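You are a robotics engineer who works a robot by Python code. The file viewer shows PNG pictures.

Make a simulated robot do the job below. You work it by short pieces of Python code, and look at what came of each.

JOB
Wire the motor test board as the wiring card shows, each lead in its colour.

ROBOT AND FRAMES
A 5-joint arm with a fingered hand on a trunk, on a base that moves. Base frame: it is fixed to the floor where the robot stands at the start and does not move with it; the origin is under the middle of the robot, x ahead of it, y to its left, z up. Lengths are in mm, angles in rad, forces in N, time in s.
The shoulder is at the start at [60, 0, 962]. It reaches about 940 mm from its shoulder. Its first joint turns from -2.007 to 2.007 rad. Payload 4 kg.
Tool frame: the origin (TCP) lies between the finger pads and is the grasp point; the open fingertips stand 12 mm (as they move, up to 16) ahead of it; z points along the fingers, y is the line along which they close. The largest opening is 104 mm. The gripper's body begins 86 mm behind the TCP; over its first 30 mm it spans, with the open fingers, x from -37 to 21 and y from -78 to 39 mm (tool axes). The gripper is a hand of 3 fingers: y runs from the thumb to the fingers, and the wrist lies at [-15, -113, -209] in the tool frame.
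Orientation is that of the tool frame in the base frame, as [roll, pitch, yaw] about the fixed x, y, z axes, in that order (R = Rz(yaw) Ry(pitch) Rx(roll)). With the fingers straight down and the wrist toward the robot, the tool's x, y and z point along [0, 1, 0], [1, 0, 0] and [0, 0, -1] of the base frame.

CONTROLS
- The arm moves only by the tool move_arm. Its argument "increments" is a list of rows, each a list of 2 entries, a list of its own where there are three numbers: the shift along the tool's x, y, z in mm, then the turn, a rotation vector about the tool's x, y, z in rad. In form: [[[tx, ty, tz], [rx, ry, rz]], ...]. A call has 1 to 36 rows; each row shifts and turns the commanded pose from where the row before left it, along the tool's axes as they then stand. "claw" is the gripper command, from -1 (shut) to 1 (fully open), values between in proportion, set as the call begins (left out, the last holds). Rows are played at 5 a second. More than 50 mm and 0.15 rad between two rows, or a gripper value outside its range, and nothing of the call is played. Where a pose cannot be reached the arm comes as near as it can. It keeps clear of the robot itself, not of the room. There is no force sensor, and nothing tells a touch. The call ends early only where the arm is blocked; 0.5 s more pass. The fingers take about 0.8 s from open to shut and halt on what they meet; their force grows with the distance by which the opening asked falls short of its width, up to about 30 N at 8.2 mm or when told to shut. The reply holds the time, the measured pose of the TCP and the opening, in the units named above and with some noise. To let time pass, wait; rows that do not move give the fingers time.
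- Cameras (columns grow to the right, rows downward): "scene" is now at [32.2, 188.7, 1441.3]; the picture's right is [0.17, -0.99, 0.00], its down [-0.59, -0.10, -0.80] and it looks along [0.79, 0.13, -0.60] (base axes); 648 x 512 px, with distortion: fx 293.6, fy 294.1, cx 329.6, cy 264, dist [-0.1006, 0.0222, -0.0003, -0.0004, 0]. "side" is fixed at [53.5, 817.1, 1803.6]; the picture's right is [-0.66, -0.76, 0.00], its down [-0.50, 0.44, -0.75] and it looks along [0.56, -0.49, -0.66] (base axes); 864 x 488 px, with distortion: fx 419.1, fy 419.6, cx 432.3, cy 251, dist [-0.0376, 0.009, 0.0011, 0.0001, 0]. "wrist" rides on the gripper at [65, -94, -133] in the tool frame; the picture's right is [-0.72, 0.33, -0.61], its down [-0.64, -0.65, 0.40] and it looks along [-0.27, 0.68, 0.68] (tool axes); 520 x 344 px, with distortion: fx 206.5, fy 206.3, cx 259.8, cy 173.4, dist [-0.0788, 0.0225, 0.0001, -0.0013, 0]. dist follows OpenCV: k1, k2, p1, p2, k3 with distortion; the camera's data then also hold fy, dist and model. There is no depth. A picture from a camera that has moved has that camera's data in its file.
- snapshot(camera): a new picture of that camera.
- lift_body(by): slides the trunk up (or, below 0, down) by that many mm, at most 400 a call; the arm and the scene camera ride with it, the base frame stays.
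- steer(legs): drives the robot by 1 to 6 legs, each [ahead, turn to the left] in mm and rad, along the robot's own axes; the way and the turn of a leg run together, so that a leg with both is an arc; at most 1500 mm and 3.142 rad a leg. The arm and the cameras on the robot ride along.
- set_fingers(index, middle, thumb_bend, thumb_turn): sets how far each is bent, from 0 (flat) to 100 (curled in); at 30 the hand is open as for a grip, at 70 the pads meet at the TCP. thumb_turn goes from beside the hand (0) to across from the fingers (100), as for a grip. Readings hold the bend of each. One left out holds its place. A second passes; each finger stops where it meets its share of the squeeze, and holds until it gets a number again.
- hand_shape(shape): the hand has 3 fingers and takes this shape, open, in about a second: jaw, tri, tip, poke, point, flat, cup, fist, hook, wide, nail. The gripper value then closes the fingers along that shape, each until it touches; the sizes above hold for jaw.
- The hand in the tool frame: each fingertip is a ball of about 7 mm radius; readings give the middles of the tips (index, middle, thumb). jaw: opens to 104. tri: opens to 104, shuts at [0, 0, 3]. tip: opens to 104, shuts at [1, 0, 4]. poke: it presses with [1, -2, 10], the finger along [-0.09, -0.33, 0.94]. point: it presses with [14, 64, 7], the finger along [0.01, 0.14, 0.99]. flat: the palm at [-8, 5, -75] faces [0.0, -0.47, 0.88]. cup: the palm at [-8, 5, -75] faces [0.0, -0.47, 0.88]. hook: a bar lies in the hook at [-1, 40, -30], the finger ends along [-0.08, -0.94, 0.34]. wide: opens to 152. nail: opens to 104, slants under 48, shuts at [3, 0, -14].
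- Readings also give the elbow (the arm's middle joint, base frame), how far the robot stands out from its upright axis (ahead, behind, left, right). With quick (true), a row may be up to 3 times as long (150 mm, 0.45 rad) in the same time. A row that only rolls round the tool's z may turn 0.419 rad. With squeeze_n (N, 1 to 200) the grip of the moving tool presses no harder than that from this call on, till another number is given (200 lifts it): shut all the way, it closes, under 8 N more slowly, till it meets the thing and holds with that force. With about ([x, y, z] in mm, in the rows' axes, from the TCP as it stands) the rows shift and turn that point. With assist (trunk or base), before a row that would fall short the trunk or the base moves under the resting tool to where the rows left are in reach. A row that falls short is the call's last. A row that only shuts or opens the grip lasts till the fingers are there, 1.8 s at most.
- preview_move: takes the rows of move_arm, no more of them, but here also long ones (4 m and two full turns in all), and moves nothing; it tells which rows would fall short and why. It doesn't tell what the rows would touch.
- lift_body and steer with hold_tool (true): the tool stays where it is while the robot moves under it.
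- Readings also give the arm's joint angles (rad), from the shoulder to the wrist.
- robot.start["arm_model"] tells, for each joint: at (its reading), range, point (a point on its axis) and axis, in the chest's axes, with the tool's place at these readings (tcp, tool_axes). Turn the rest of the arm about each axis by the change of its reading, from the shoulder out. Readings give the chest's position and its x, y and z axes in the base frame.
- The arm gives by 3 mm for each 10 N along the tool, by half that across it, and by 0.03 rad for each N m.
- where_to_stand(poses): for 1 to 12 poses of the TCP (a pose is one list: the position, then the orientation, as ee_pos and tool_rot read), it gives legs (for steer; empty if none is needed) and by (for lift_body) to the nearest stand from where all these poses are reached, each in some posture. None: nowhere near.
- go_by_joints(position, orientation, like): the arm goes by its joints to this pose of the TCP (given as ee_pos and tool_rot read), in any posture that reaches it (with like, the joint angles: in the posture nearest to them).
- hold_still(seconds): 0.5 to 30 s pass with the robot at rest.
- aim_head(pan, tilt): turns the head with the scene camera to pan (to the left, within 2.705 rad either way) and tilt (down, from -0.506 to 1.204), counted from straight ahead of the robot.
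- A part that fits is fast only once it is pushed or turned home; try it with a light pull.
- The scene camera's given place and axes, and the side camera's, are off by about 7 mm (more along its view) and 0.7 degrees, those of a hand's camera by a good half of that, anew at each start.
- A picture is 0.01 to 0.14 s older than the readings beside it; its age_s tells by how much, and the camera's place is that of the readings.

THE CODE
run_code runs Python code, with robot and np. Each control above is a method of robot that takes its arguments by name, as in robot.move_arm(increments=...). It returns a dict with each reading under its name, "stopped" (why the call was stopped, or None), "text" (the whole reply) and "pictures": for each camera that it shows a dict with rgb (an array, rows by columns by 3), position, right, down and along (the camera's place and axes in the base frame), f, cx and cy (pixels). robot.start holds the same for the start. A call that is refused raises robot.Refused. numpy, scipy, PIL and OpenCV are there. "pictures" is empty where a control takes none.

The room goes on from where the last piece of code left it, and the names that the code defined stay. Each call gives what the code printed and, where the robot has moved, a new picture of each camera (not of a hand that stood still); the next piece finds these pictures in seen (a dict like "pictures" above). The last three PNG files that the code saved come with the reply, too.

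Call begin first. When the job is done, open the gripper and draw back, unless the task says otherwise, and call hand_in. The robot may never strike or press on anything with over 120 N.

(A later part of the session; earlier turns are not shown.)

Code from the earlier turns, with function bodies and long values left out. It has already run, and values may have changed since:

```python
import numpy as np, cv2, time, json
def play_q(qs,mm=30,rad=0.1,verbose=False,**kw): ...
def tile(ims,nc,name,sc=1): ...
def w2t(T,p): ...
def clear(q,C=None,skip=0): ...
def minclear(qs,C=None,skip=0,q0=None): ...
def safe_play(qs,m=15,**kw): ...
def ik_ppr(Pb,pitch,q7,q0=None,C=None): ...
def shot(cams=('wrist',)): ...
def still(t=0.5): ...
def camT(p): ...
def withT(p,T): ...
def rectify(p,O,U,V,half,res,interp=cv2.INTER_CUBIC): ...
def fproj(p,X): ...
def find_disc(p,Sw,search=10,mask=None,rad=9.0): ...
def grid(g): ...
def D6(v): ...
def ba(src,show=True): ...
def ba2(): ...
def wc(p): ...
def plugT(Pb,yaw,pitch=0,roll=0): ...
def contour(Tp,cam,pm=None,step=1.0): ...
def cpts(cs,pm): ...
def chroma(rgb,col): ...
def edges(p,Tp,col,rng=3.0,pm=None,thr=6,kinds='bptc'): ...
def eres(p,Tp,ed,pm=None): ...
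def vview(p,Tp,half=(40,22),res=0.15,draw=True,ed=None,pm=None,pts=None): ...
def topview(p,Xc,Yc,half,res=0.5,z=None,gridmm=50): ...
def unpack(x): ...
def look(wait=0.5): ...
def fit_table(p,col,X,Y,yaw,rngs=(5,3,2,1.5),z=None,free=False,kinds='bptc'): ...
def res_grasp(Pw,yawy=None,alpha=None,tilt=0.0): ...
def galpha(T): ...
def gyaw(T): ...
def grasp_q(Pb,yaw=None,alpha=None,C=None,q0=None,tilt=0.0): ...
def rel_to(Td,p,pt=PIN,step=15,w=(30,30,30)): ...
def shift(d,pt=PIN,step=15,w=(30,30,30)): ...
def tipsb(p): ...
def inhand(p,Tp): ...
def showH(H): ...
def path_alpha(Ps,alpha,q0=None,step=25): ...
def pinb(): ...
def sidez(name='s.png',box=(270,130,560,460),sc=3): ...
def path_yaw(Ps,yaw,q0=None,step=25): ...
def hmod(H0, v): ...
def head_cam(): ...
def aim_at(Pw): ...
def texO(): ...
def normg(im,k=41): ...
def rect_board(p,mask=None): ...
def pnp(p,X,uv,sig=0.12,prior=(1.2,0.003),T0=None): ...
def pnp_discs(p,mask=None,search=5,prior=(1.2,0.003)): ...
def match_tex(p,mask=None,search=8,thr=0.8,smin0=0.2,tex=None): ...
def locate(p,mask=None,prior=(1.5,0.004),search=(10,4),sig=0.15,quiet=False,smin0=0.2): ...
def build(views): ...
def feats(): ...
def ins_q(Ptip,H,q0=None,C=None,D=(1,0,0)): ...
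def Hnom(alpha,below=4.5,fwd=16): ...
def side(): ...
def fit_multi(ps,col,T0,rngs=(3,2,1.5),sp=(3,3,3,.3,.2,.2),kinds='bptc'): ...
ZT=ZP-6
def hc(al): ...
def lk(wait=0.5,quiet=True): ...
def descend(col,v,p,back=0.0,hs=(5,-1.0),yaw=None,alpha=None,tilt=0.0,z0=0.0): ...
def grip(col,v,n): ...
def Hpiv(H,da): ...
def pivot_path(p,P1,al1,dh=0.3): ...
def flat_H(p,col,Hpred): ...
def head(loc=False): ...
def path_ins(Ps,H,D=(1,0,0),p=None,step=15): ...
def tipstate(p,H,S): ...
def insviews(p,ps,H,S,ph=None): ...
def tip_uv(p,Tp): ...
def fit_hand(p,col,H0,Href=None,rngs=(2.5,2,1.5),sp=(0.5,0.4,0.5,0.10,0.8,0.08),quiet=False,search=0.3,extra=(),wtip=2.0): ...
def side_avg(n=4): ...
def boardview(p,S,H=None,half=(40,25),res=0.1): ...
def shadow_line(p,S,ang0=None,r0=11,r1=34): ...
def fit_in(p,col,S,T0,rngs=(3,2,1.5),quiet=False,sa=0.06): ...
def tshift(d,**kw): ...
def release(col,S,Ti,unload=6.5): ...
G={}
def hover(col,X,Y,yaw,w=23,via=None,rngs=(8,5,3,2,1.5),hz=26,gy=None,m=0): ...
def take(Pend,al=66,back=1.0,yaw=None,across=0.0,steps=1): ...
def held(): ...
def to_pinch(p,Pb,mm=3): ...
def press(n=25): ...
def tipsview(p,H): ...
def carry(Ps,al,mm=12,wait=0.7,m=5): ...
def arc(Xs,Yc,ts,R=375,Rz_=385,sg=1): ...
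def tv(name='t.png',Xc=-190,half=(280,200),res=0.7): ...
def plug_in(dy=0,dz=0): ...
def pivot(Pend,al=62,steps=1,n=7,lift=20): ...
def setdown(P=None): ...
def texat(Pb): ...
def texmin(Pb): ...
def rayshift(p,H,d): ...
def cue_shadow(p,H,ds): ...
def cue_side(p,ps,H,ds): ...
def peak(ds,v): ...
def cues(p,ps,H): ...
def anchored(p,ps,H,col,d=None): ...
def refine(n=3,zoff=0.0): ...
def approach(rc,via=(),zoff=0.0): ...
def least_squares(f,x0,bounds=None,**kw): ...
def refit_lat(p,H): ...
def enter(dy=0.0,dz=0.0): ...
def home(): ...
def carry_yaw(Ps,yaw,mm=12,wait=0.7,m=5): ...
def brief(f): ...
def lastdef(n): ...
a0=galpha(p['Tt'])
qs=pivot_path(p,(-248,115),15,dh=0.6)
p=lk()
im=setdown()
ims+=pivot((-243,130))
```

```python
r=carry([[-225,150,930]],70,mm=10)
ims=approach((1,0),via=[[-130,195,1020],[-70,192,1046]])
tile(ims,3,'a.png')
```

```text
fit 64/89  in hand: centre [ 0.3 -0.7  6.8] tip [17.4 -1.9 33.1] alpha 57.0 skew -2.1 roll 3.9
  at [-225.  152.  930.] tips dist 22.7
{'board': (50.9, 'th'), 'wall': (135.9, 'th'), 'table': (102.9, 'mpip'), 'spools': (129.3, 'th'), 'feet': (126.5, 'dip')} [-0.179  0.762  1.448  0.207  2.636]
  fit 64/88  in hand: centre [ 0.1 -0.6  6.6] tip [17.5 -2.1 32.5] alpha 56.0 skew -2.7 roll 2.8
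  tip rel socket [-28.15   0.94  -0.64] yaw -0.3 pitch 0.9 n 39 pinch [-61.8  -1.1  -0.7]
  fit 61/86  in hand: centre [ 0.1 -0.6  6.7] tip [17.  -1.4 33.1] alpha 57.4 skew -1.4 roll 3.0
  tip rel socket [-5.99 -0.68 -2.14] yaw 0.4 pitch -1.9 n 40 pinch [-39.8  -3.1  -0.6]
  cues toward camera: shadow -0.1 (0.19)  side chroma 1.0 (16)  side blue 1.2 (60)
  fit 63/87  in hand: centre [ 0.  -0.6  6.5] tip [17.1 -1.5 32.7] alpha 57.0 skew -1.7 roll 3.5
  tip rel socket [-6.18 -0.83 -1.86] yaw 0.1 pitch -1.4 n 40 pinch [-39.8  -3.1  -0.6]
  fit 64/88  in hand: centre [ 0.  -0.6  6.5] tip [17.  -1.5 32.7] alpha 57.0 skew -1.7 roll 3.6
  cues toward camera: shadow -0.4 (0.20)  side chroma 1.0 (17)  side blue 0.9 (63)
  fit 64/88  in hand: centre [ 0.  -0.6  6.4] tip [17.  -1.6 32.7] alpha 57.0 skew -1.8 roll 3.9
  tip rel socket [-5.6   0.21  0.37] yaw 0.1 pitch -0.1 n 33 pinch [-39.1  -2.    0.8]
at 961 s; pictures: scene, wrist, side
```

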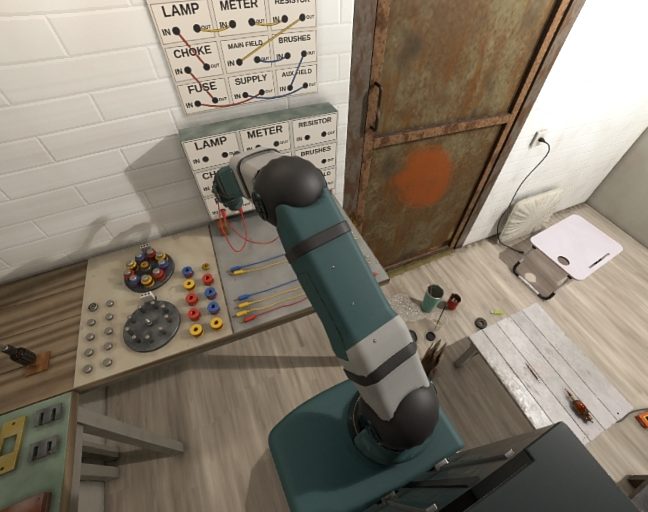

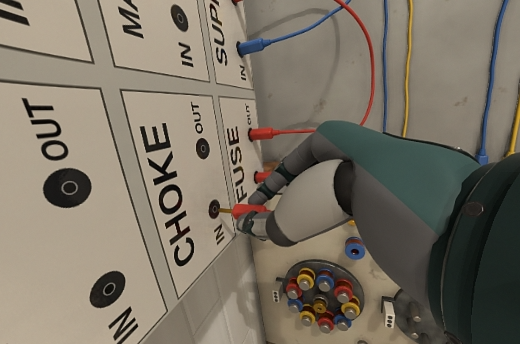

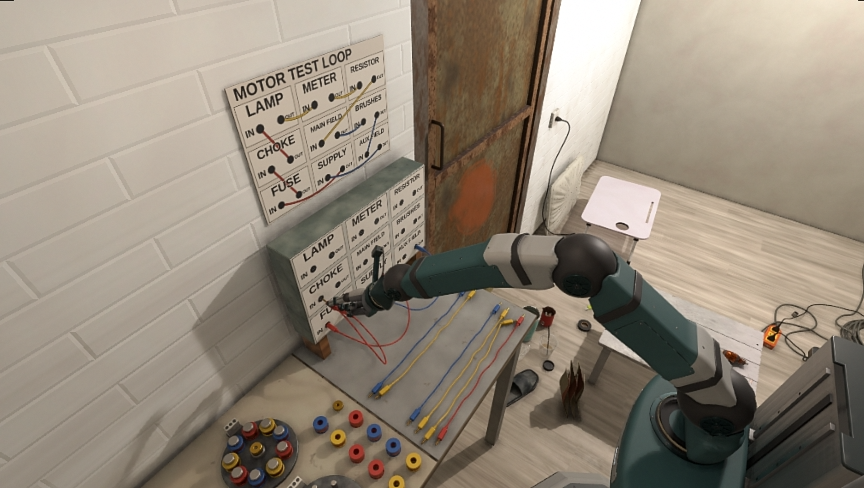

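```python
plug_in()
```

```text
tip rel socket [-1.91  0.11  0.3 ] yaw 0.1 pitch 0.1 n 41 pinch [-35.5  -2.1   0.6]
  tip rel socket [ 3.94 -0.36  1.  ] yaw 0.1 pitch 0.0 n 40 pinch [-29.6  -2.6   1.4]
  in socket: gap 12.7 yaw -0.0 pitch -0.5 roll 68 off [-0.1 -0. ] inl 50 pinch [-29.6  -2.6   1.4]
  in socket: gap 10.9 yaw 0.6 pitch -0.7 roll 69 off [-0.1 -0. ] inl 46 pinch [-27.3  -2.6   1.1]
  in socket: gap 7.5 yaw 1.4 pitch -0.9 roll 69 off [-0.2 -0. ] inl 41 pinch [-23.9  -3.1   1.3]
  lag 1.2 slip 0.5
  in socket: gap 8.3 yaw 0.4 pitch -0.1 roll 69 off [-0.2 -0. ] inl 44 pinch [-24.1  -2.9   1.2]
  in socket: gap 8.4 yaw 0.6 pitch 0.2 roll 69 off [-0.1  0. ] inl 62 pinch [-30.3   0.    0.5]
  in socket: gap 8.1 yaw -0.5 pitch -0.3 roll 70 off [-0.1  0. ] inl 49 pinch [-30.1  -0.   -0.1]
  in socket: gap 6.5 yaw -0.8 pitch -0.7 roll 70 off [0. 0.] inl 44 pinch [-27.7   0.1   0.3]
  in socket: gap 5.2 yaw -1.0 pitch -0.9 roll 69 off [-0.  0.] inl 42 pinch [-26.    0.1   0.5]
  in socket: gap 1.0 yaw -1.1 pitch -1.0 roll 70 off [0. 0.] inl 43 pinch [-22.2   0.3   0.6]
  in socket: gap 0.4 yaw -1.1 pitch -0.1 roll 71 off [-0.  0.] inl 44 pinch [-21.2   0.2   0.3]
  lag 5.1 [[0.7, 8.8, 3.2], [-7.6, -2.0, -59.3], [-0.5, -10.0, 1.5]]
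  in socket: gap 0.6 yaw -0.6 pitch -1.0 roll 71 off [-0.1  0.1] inl 61 pinch [-22.6   1.4   0.8]
HOME (1, 0)
at 988 s; pictures: scene, wrist, side, a.png, b.png
```

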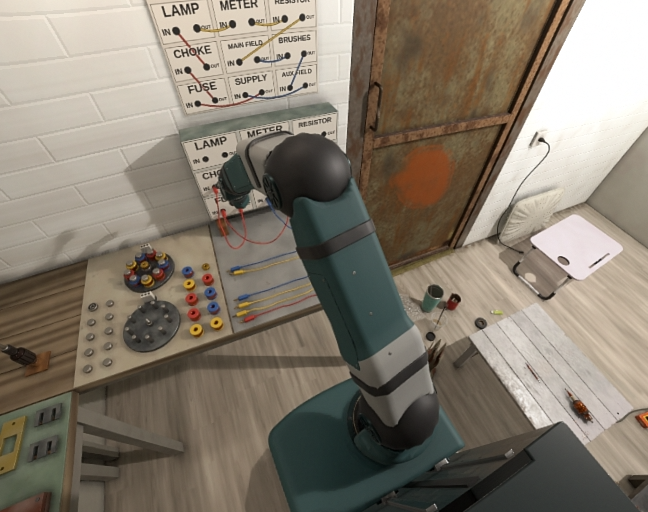

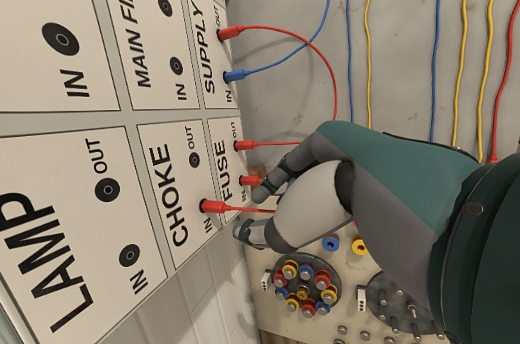

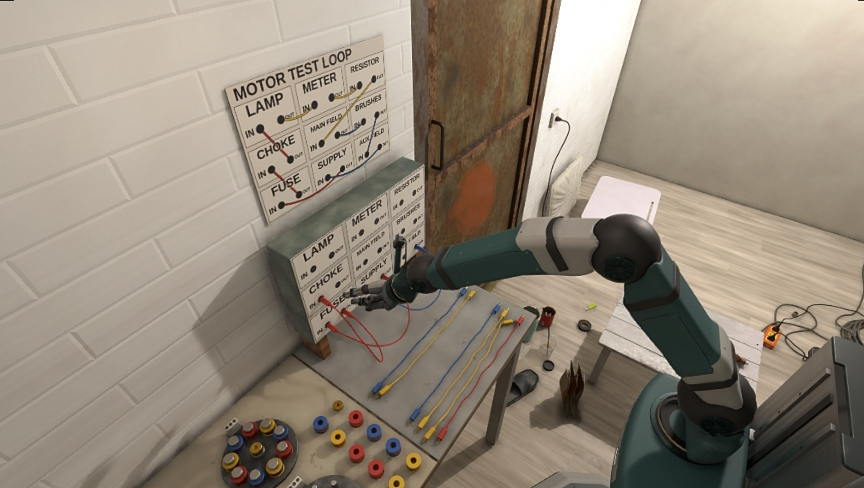

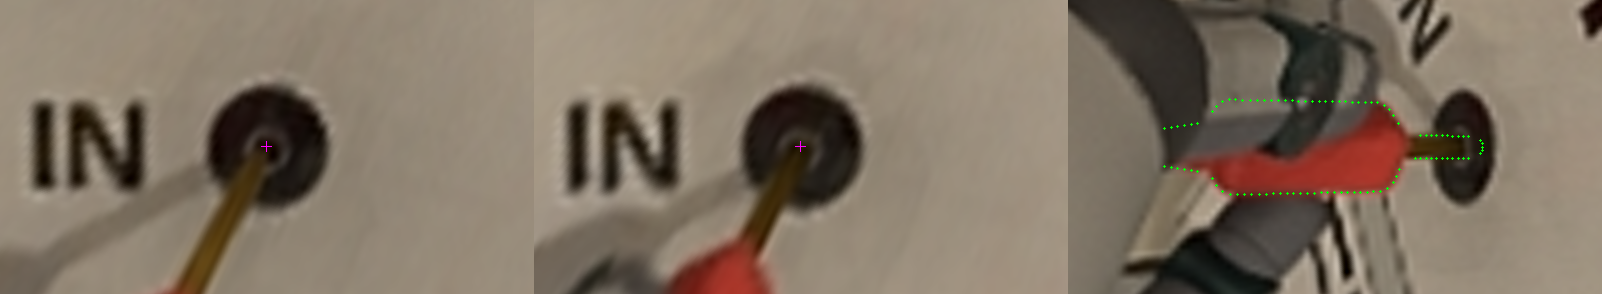

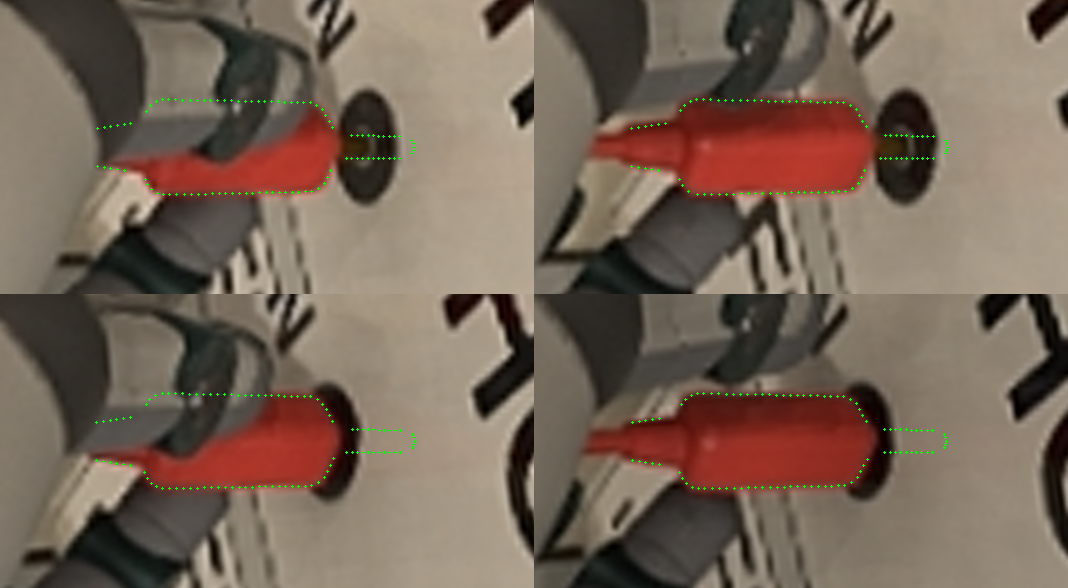

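```python
play_q(shift([-20,0,40]))
im=hover('blue',-292,205,90,w=22,via=[grasp_q([-220,200,1050],alpha=0.6)])
tile([im],1,'a.png'); tv('t.png')
```

```text
alpha 13 {'board': (101.7, 'idx'), 'wall': (186.7, 'idx'), 'table': (27.8, 'idx'), 'spools': (65.0, 'idx'), 'feet': (218.9, 'idx')}
plug at [-292.1  205.8] yaw [90.5  0.   0. ] inl 65 / 108 med 0.09
at 996 s; pictures: scene, wrist, side, a.png, t.png
```

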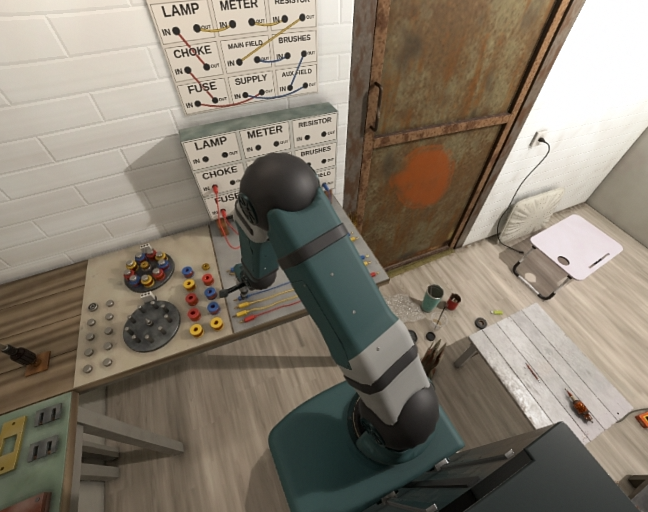

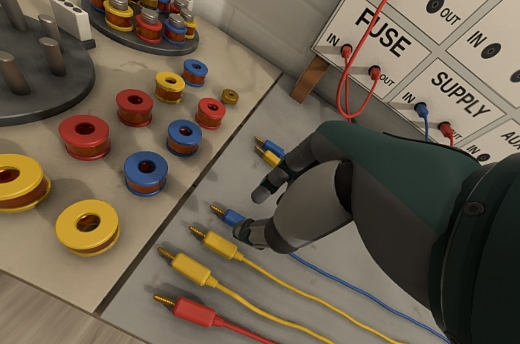

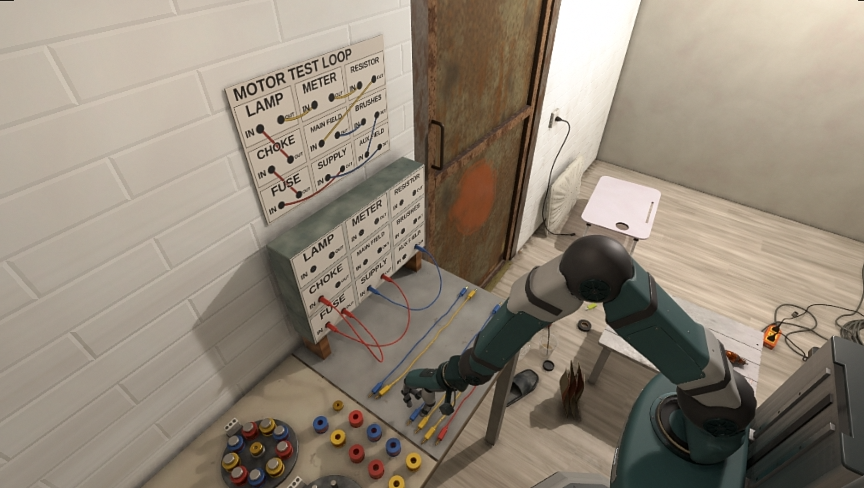

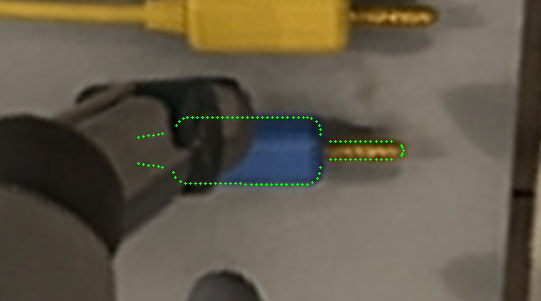

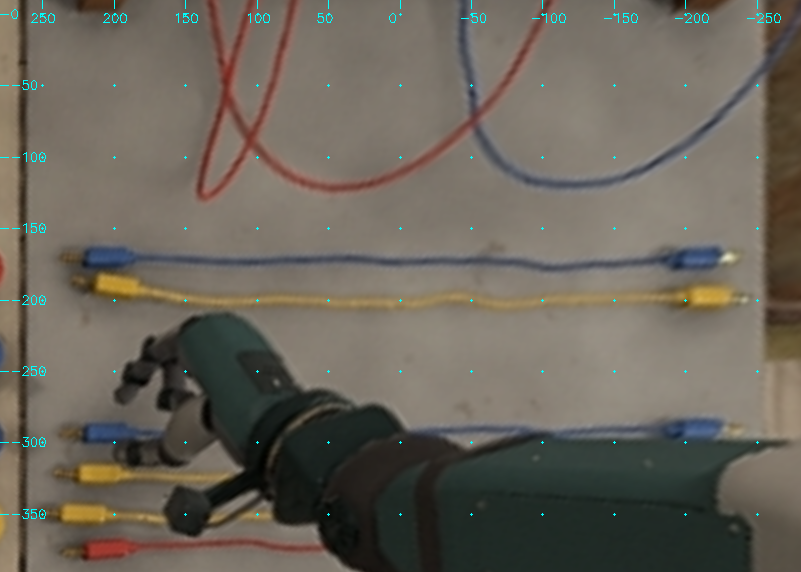

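```python
ims=take(None,back=1); ims+=pivot((-243,200)); tile(ims,3,'a.png')
```

```text
plug at [-292.1  205.9] yaw [90.3  0.   0. ] inl 79 / 108 med 0.09
  n 13 pinch along -1.4 across -0.5 height 15.0 alpha 13.2 skew -0.0
plug at [-292.1  206.3] yaw [90.3  0.   0. ] inl 84 / 108 med 0.11
  n 19 pinch along -2.3 across 0.1 height 9.8 alpha 13.0 skew 0.2
  tips [1.1, 10.5, 5.5] [0.2, -14.1, 3.6]
plug at [-293.1  206.3] yaw [91.9  0.   0. ] inl 68 / 108 med 0.09
  in hand: centre [ 1.8 -0.7  7.9] tip [32.3 -1.5 15. ] alpha 13.0 skew -1.5 roll -0.2
plug at [-243.  204.] yaw [52.9  0.   0. ] inl 54 / 82 med 0.07
  in hand: centre [ 0.5 -1.2  8.6] tip [15.  -0.3 36.3] alpha 62.3 skew 1.7 roll 0.1
  n 10 height 8.5
  tips in plug frame: index [-18.9  -9.7   2.2] thumb [-18.6  13.    1.8] dist 22.7 bend [67.0, 98.0, 68.0, 100.0]
  fit 60/84  in hand: centre [ 0.5 -1.4  8.4] tip [16.6 -1.8 35.2] alpha 59.1 skew -0.8 roll 1.3
  tips in plug frame: index [-18.3  -9.5   2.9] thumb [-17.8  13.    1.6] dist 22.5 bend [68.0, 100.0, 67.0, 100.0]
  fit 58/86  in hand: centre [ 0.  -1.6  8.1] tip [16.1 -3.5 34.9] alpha 59.1 skew -3.5 roll 1.1
  tips in plug frame: index [-17.8 -12.1   2.8] thumb [-18.3  11.8   1.1] dist 23.9 bend [66.0, 98.0, 68.0, 100.0]
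grip ok True
at 1013 s; pictures: scene, wrist, side, a.png
```

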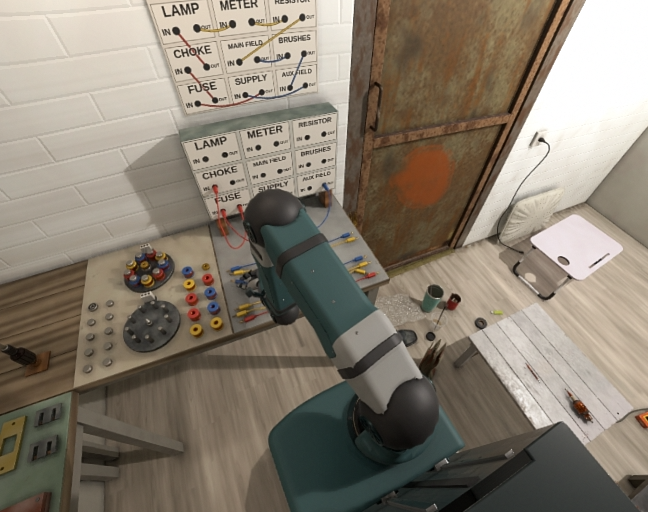

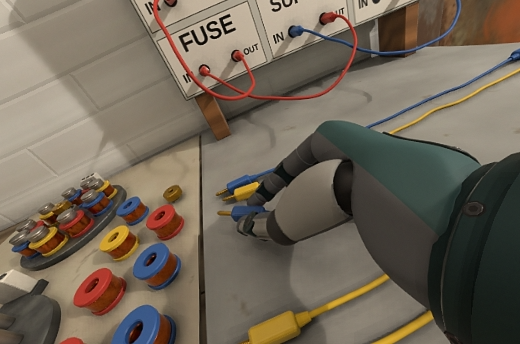

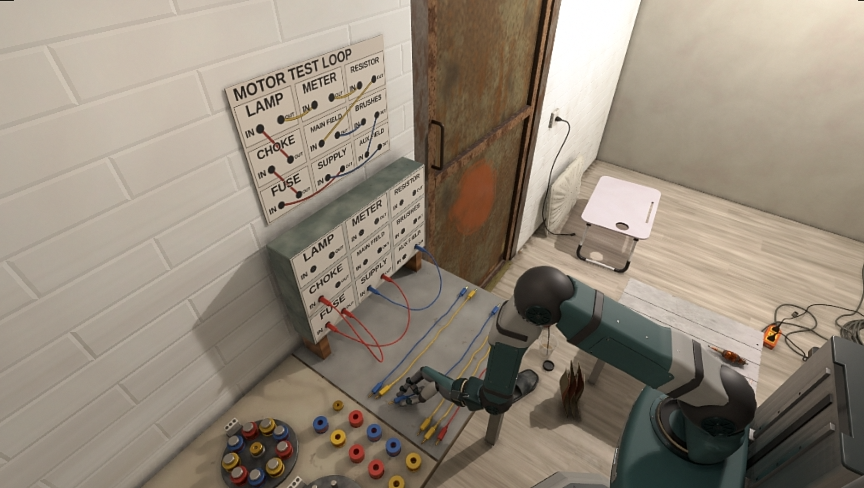

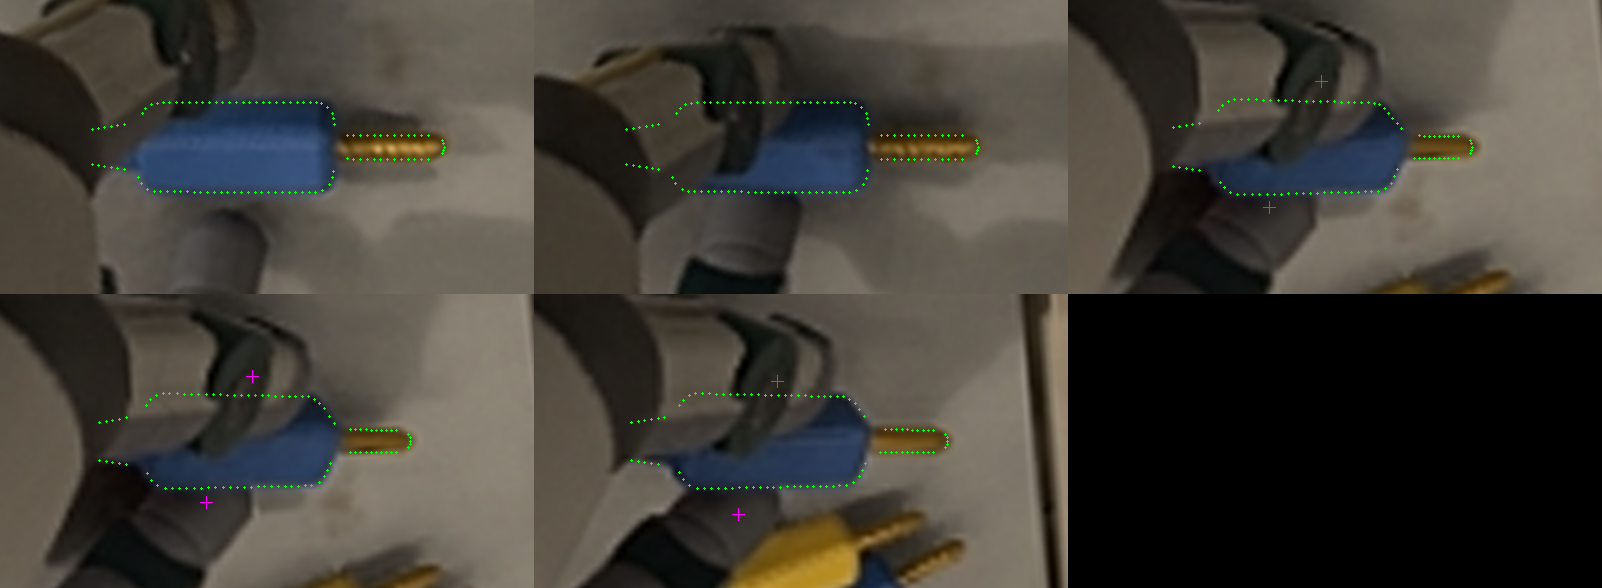

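```python
r=carry(arc((-243,-232),-185,[12,25,38],R=378),72)
r=carry(arc((-225,-210),-185,[50,62,75],R=370)+[[-205,-100,ZT+455]],88,wait=1.5)
sidez('s.png')
```

```text
fit 63/85  in hand: centre [ 0.6 -1.3  8. ] tip [17.4 -2.  34.4] alpha 57.5 skew -1.2 roll 3.3
  at [-232.  114. 1061.] tips dist 23.7
  fit 61/88  in hand: centre [ 0.8 -1.3  8.2] tip [18.7 -2.2 33.9] alpha 55.2 skew -1.6 roll 1.1
  at [-209. -103. 1278.] tips dist 23.7
at 1028 s; pictures: scene, wrist, side, s.png
```

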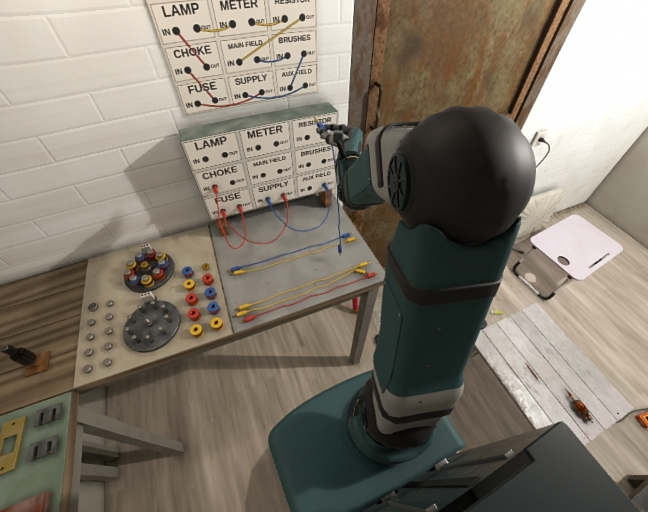

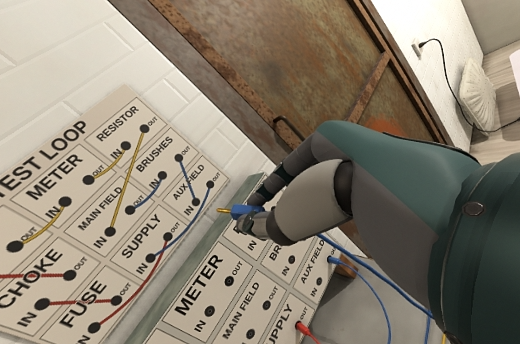

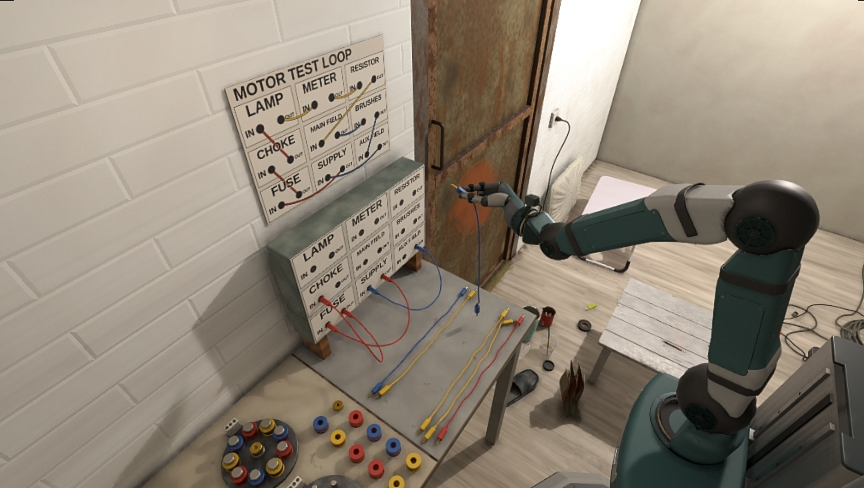

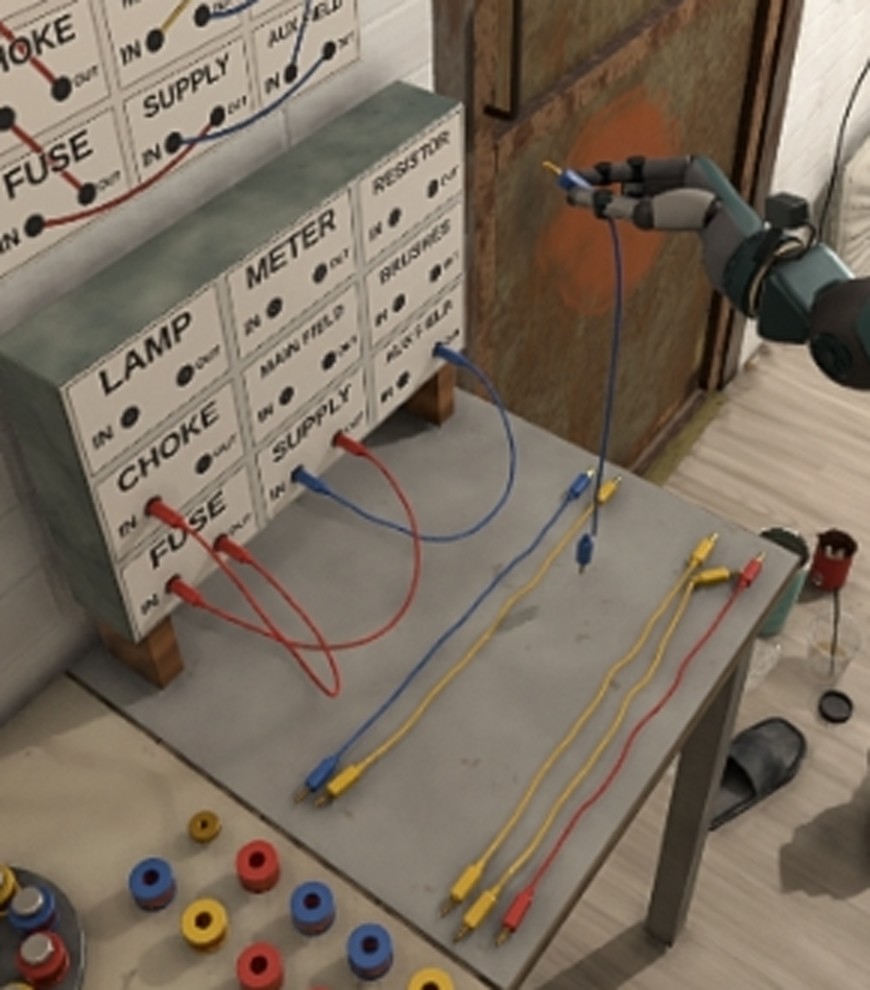

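```python
r=carry([[-222,200,1275]],90,mm=10,wait=3)
Ps=[[-225,195,1243]]+arc((-228,-215),168,[85,75,65,56],R=400,Rz_=405,sg=-1)+[[-205,-100,1090]]
r=carry(Ps,78,mm=9)
tv('t.png')
```

```text
fit 59/92  in hand: centre [ 0.7 -1.2  7.9] tip [20.2 -2.5 32.3] alpha 51.5 skew -2.4 roll 0.0
  at [-221.  201. 1276.] tips dist 23.7
  fit 54/89  in hand: centre [ 0.9 -1.2  8.1] tip [19.7 -2.  33.1] alpha 52.9 skew -1.5 roll 0.3
  at [-204. -101. 1088.] tips dist 23.7
at 1055 s; pictures: scene, wrist, side, t.png
```

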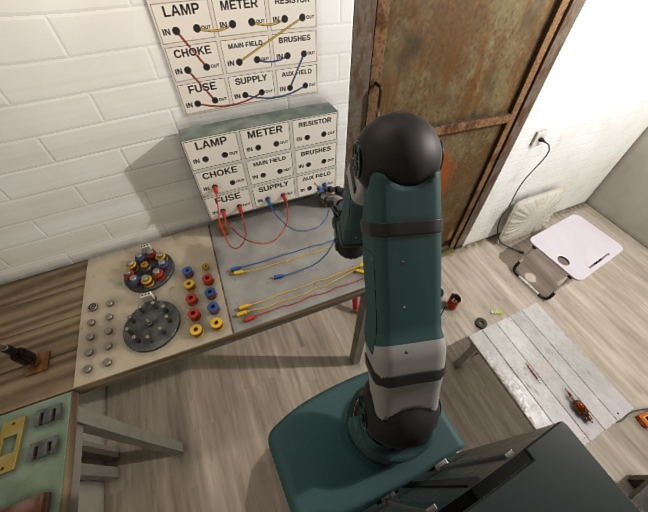

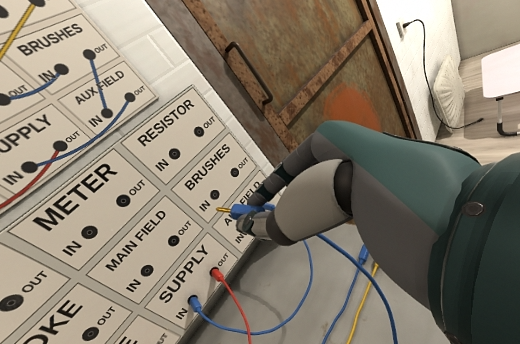

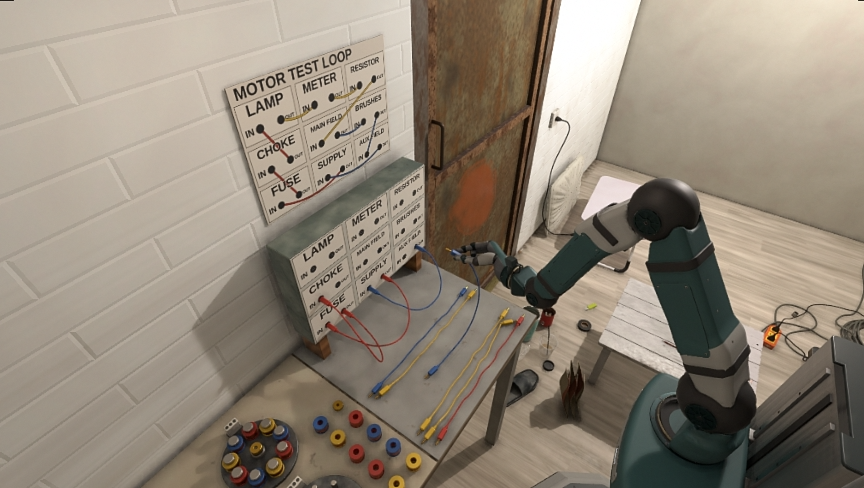

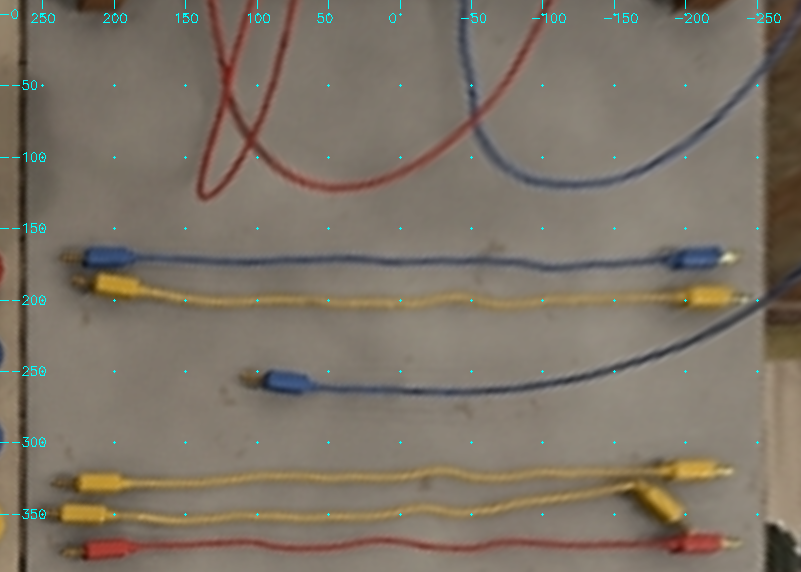

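```python
ims=approach((2,4),via=[[-140,-135,1010],[-70,-135,958]])
tile(ims,3,'c.png'); tv('t.png')
```

```text
{'board': (52.2, 'th'), 'wall': (137.2, 'th'), 'table': (104.3, 'mpip'), 'spools': (388.0, 'wrist'), 'feet': (73.3, 'idx')} [0.284 0.935 1.403 0.108 1.95 ]
  fit 66/89  in hand: centre [ 0.7 -1.2  7.9] tip [19.3 -2.2 33.1] alpha 53.4 skew -1.9 roll 0.7
  tip rel socket [-28.02  -0.87  -1.56] yaw 0.7 pitch -0.2 n 34 pinch [-63.   -3.9  -0.1]
  fit 65/89  in hand: centre [ 0.7 -1.2  7.9] tip [19.4 -2.2 32.9] alpha 53.2 skew -1.9 roll 1.1
  tip rel socket [-6.37  0.16  1.03] yaw 0.0 pitch 0.2 n 24 pinch [-41.3  -2.4   2.2]
  cues toward camera: shadow 0.9 (0.21)  side chroma 0.7 (11)  side blue 0.8 (37)
  fit 65/88  in hand: centre [ 0.6 -1.3  7.5] tip [19.6 -2.6 32.3] alpha 52.6 skew -2.3 roll 1.6
  tip rel socket [-6.75  0.1   1.67] yaw -0.1 pitch 1.0 n 24 pinch [-41.3  -2.4   2.2]
  fit 65/88  in hand: centre [ 0.6 -1.4  7.5] tip [19.7 -2.6 32.2] alpha 52.3 skew -2.3 roll 1.7
  cues toward camera: shadow 0.1 (0.21)  side chroma 0.2 (10)  side blue 0.5 (38)
  fit 65/88  in hand: centre [ 0.6 -1.4  7.4] tip [19.7 -2.7 32.2] alpha 52.3 skew -2.3 roll 2.1
  tip rel socket [-5.96 -0.36 -0.1 ] yaw -0.4 pitch 0.2 n 29 pinch [-40.5  -2.7   0.8]
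at 1066 s; pictures: scene, wrist, side, t.png
```

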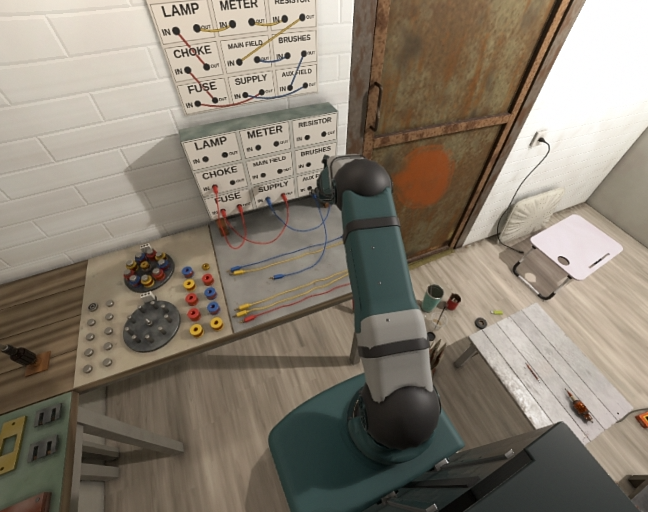

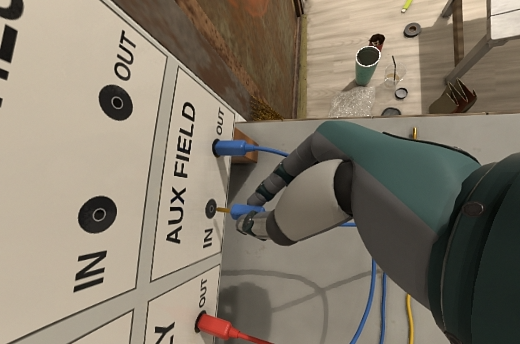

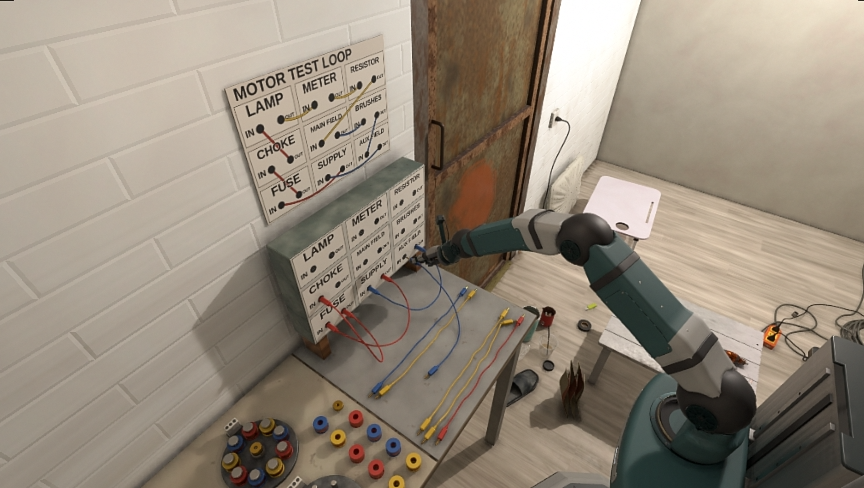

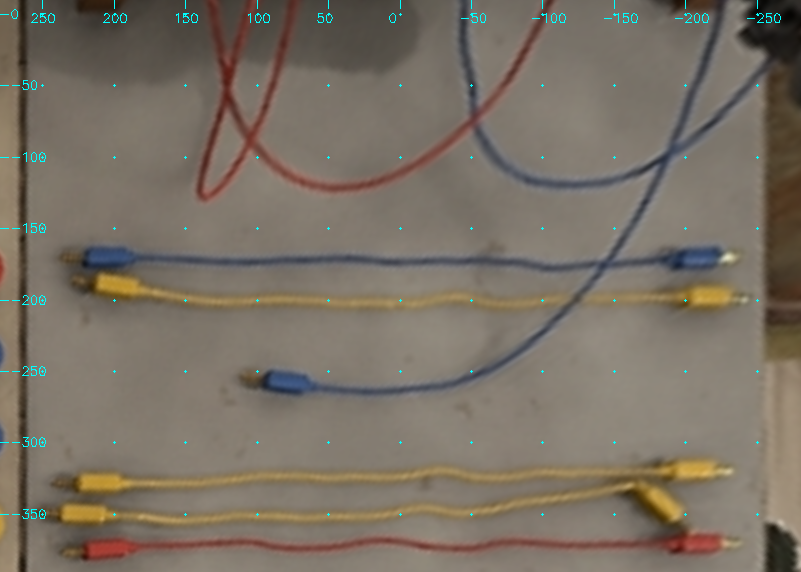

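```python
plug_in()
```

```text
tip rel socket [-1.88 -0.29 -0.15] yaw 0.3 pitch -0.0 n 28 pinch [-36.4  -3.    0.9]
  tip rel socket [ 4.16  0.92 -0.19] yaw 0.3 pitch 0.0 n 29 pinch [-30.3  -1.9   0.8]
  in socket: gap 13.3 yaw -1.0 pitch -1.1 roll 41 off [-0. -0.] inl 56 pinch [-30.3  -1.9   0.8]
  in socket: gap 12.1 yaw 0.7 pitch -2.2 roll 38 off [-0.2 -0. ] inl 53 pinch [-28.6  -2.5   0.1]
  in socket: gap 8.2 yaw 1.8 pitch -1.9 roll 37 off [-0.3 -0. ] inl 44 pinch [-25.   -3.2   0.9]
  in socket: gap 5.4 yaw 2.2 pitch -1.2 roll 36 off [-0.2 -0. ] inl 38 pinch [-22.6  -3.3   1.7]
  lag 2.8 slip -0.1
  in socket: gap 5.5 yaw 0.3 pitch -1.2 roll 38 off [-0.1 -0. ] inl 42 pinch [-23.1  -2.4   1.3]
  in socket: gap 5.4 yaw 0.6 pitch -1.5 roll 38 off [-0.1 -0. ] inl 48 pinch [-27.2  -0.6  -0.4]
  in socket: gap 5.8 yaw 1.3 pitch -1.4 roll 41 off [-0.2  0. ] inl 44 pinch [-26.9  -0.8  -0.5]
  in socket: gap 5.6 yaw 0.4 pitch -1.5 roll 44 off [-0.2 -0. ] inl 46 pinch [-25.9  -0.4  -0.4]
  in socket: gap 4.2 yaw 0.4 pitch -1.3 roll 45 off [-0.1 -0. ] inl 43 pinch [-24.2  -0.4  -0.5]
  in socket: gap -0.1 yaw 0.2 pitch -0.8 roll 48 off [-0.  0.] inl 44 pinch [-20.6   0.   -0.3]
  lag 4.7 [[1.5, 10.1, 3.7], [-8.2, -2.8, -57.5], [-0.1, -10.4, 2.0]]
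  in socket: gap 0.0 yaw 0.8 pitch -0.9 roll 50 off [0. 0.] inl 54 pinch [-23.2   0.5  -0.1]
HOME (2, 4)
at 1091 s; pictures: scene, wrist, side, a.png, b.png
```

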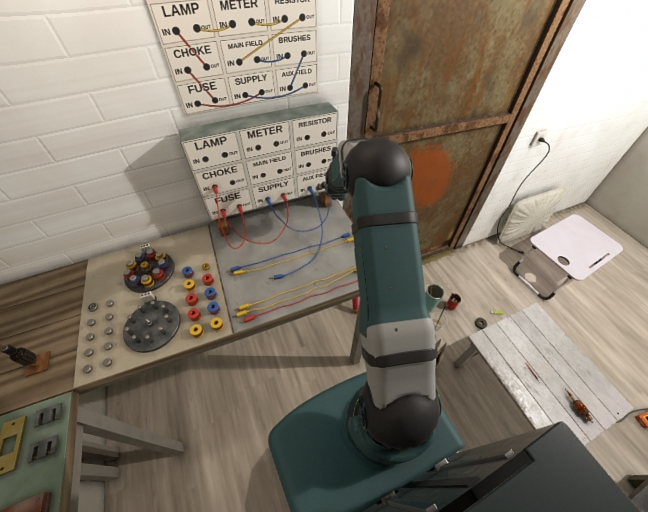

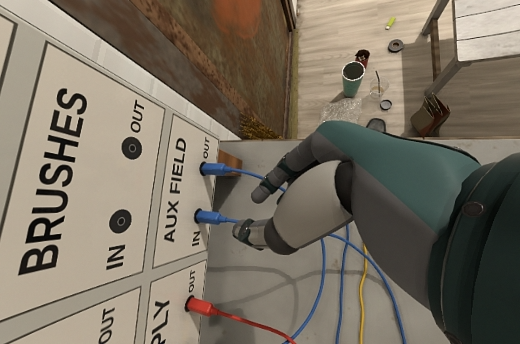

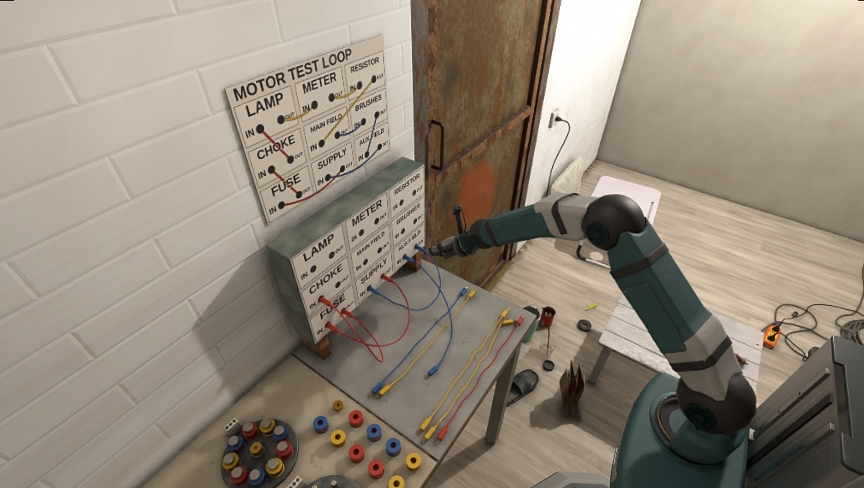

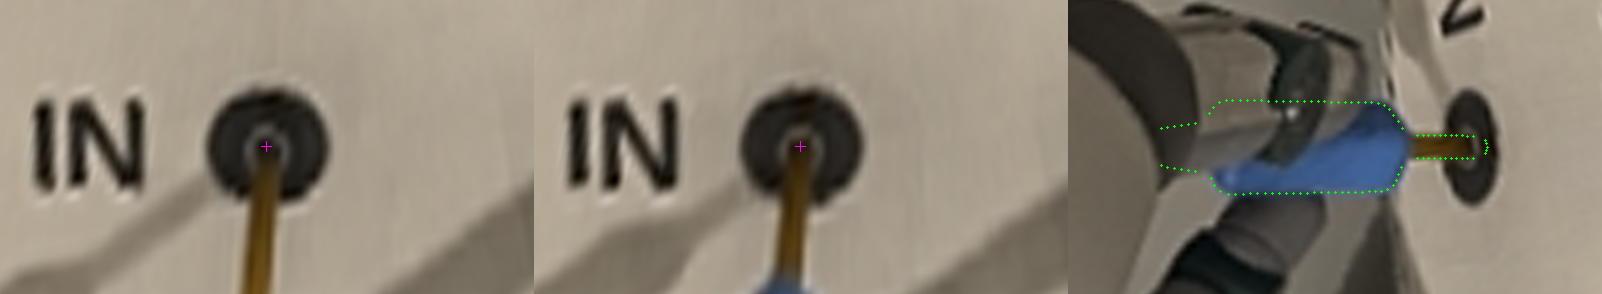

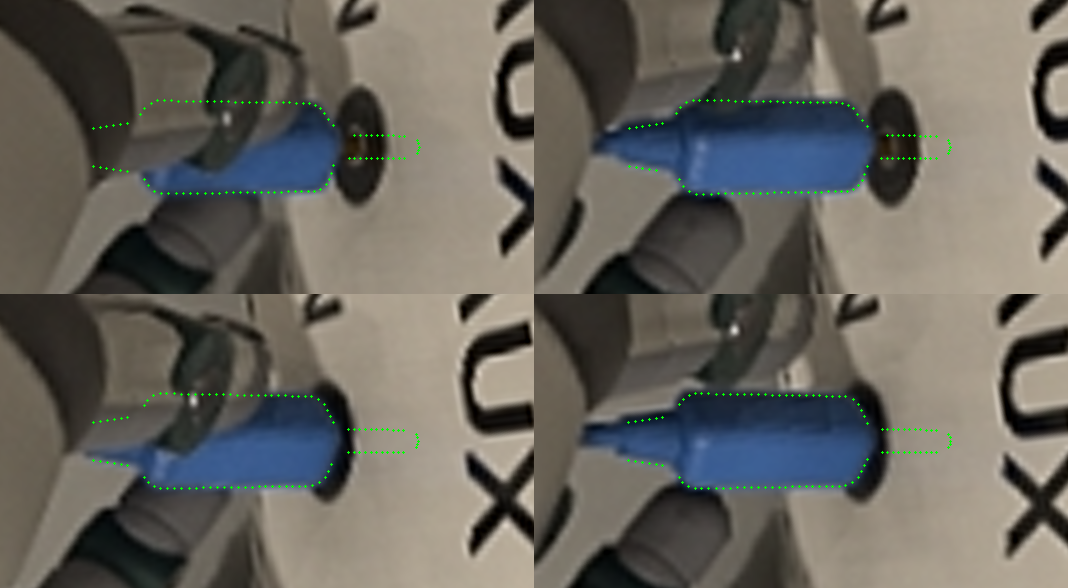

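```python
play_q(shift([-20,0,40]))
im=hover('blue',-258,78,88,w=22,via=[grasp_q([-200,0,1030],alpha=0.6)])
ims=[im[:294,:534]]+take(None,back=1); ims+=pivot((-250,50)); tile(ims,3,'a.png')
```

```text
alpha 5 {'board': (101.4, 'idx'), 'wall': (186.4, 'idx'), 'table': (27.8, 'idx'), 'spools': (179.3, 'cam'), 'feet': (157.4, 'idx')}
plug at [-256.8   80.2] yaw [81.1  0.   0. ] inl 82 / 107 med 0.1
plug at [-256.8   80. ] yaw [81.  0.  0.] inl 81 / 109 med 0.08
  n 11 pinch along -2.2 across -0.4 height 15.9 alpha 9.7 skew -0.1
plug at [-256.7   80.2] yaw [81.  0.  0.] inl 84 / 109 med 0.11
  n 16 pinch along -0.9 across 0.3 height 9.3 alpha 9.7 skew 0.0
  tips [0.7, 8.7, 4.8] [-0.1, -13.9, 4.4]
plug at [-257.8   80.3] yaw [75.1  0.   0. ] inl 13 / 108 med 0.23
  in hand: centre [ 0.4 -0.7  7.5] tip [31.1  2.5 12.7] alpha 9.7 skew 5.8 roll -0.0
plug at [-246.5   55.6] yaw [41.1  0.   0. ] inl 51 / 83 med 0.14
  in hand: centre [ 1.1 -1.9 10. ] tip [15.7 -2.8 37.6] alpha 62.0 skew -1.6 roll -0.0
  n 26 height 8.7
  tips in plug frame: index [-19.8  -8.7   1.9] thumb [-20.8  11.6   4. ] dist 20.5 bend [66.0, 98.0, 66.0, 100.0]
  fit 62/87  in hand: centre [ 0.9 -2.5  9.1] tip [18.  -5.3 35.2] alpha 56.9 skew -5.2 roll 2.9
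  tips in plug frame: index [-19.8  -8.6   2.7] thumb [-18.  11.   2.] dist 19.7 bend [67.0, 100.0, 68.0, 100.0]
  fit 46/88  in hand: centre [ 1.1 -2.   8.8] tip [19.6 -4.5 34. ] alpha 53.7 skew -4.6 roll 0.5
  tips in plug frame: index [-19.3  -9.3   1.7] thumb [-19.7  12.7   2. ] dist 22.0 bend [66.0, 98.0, 67.0, 100.0]
grip ok True
at 1117 s; pictures: scene, wrist, side, a.png
```

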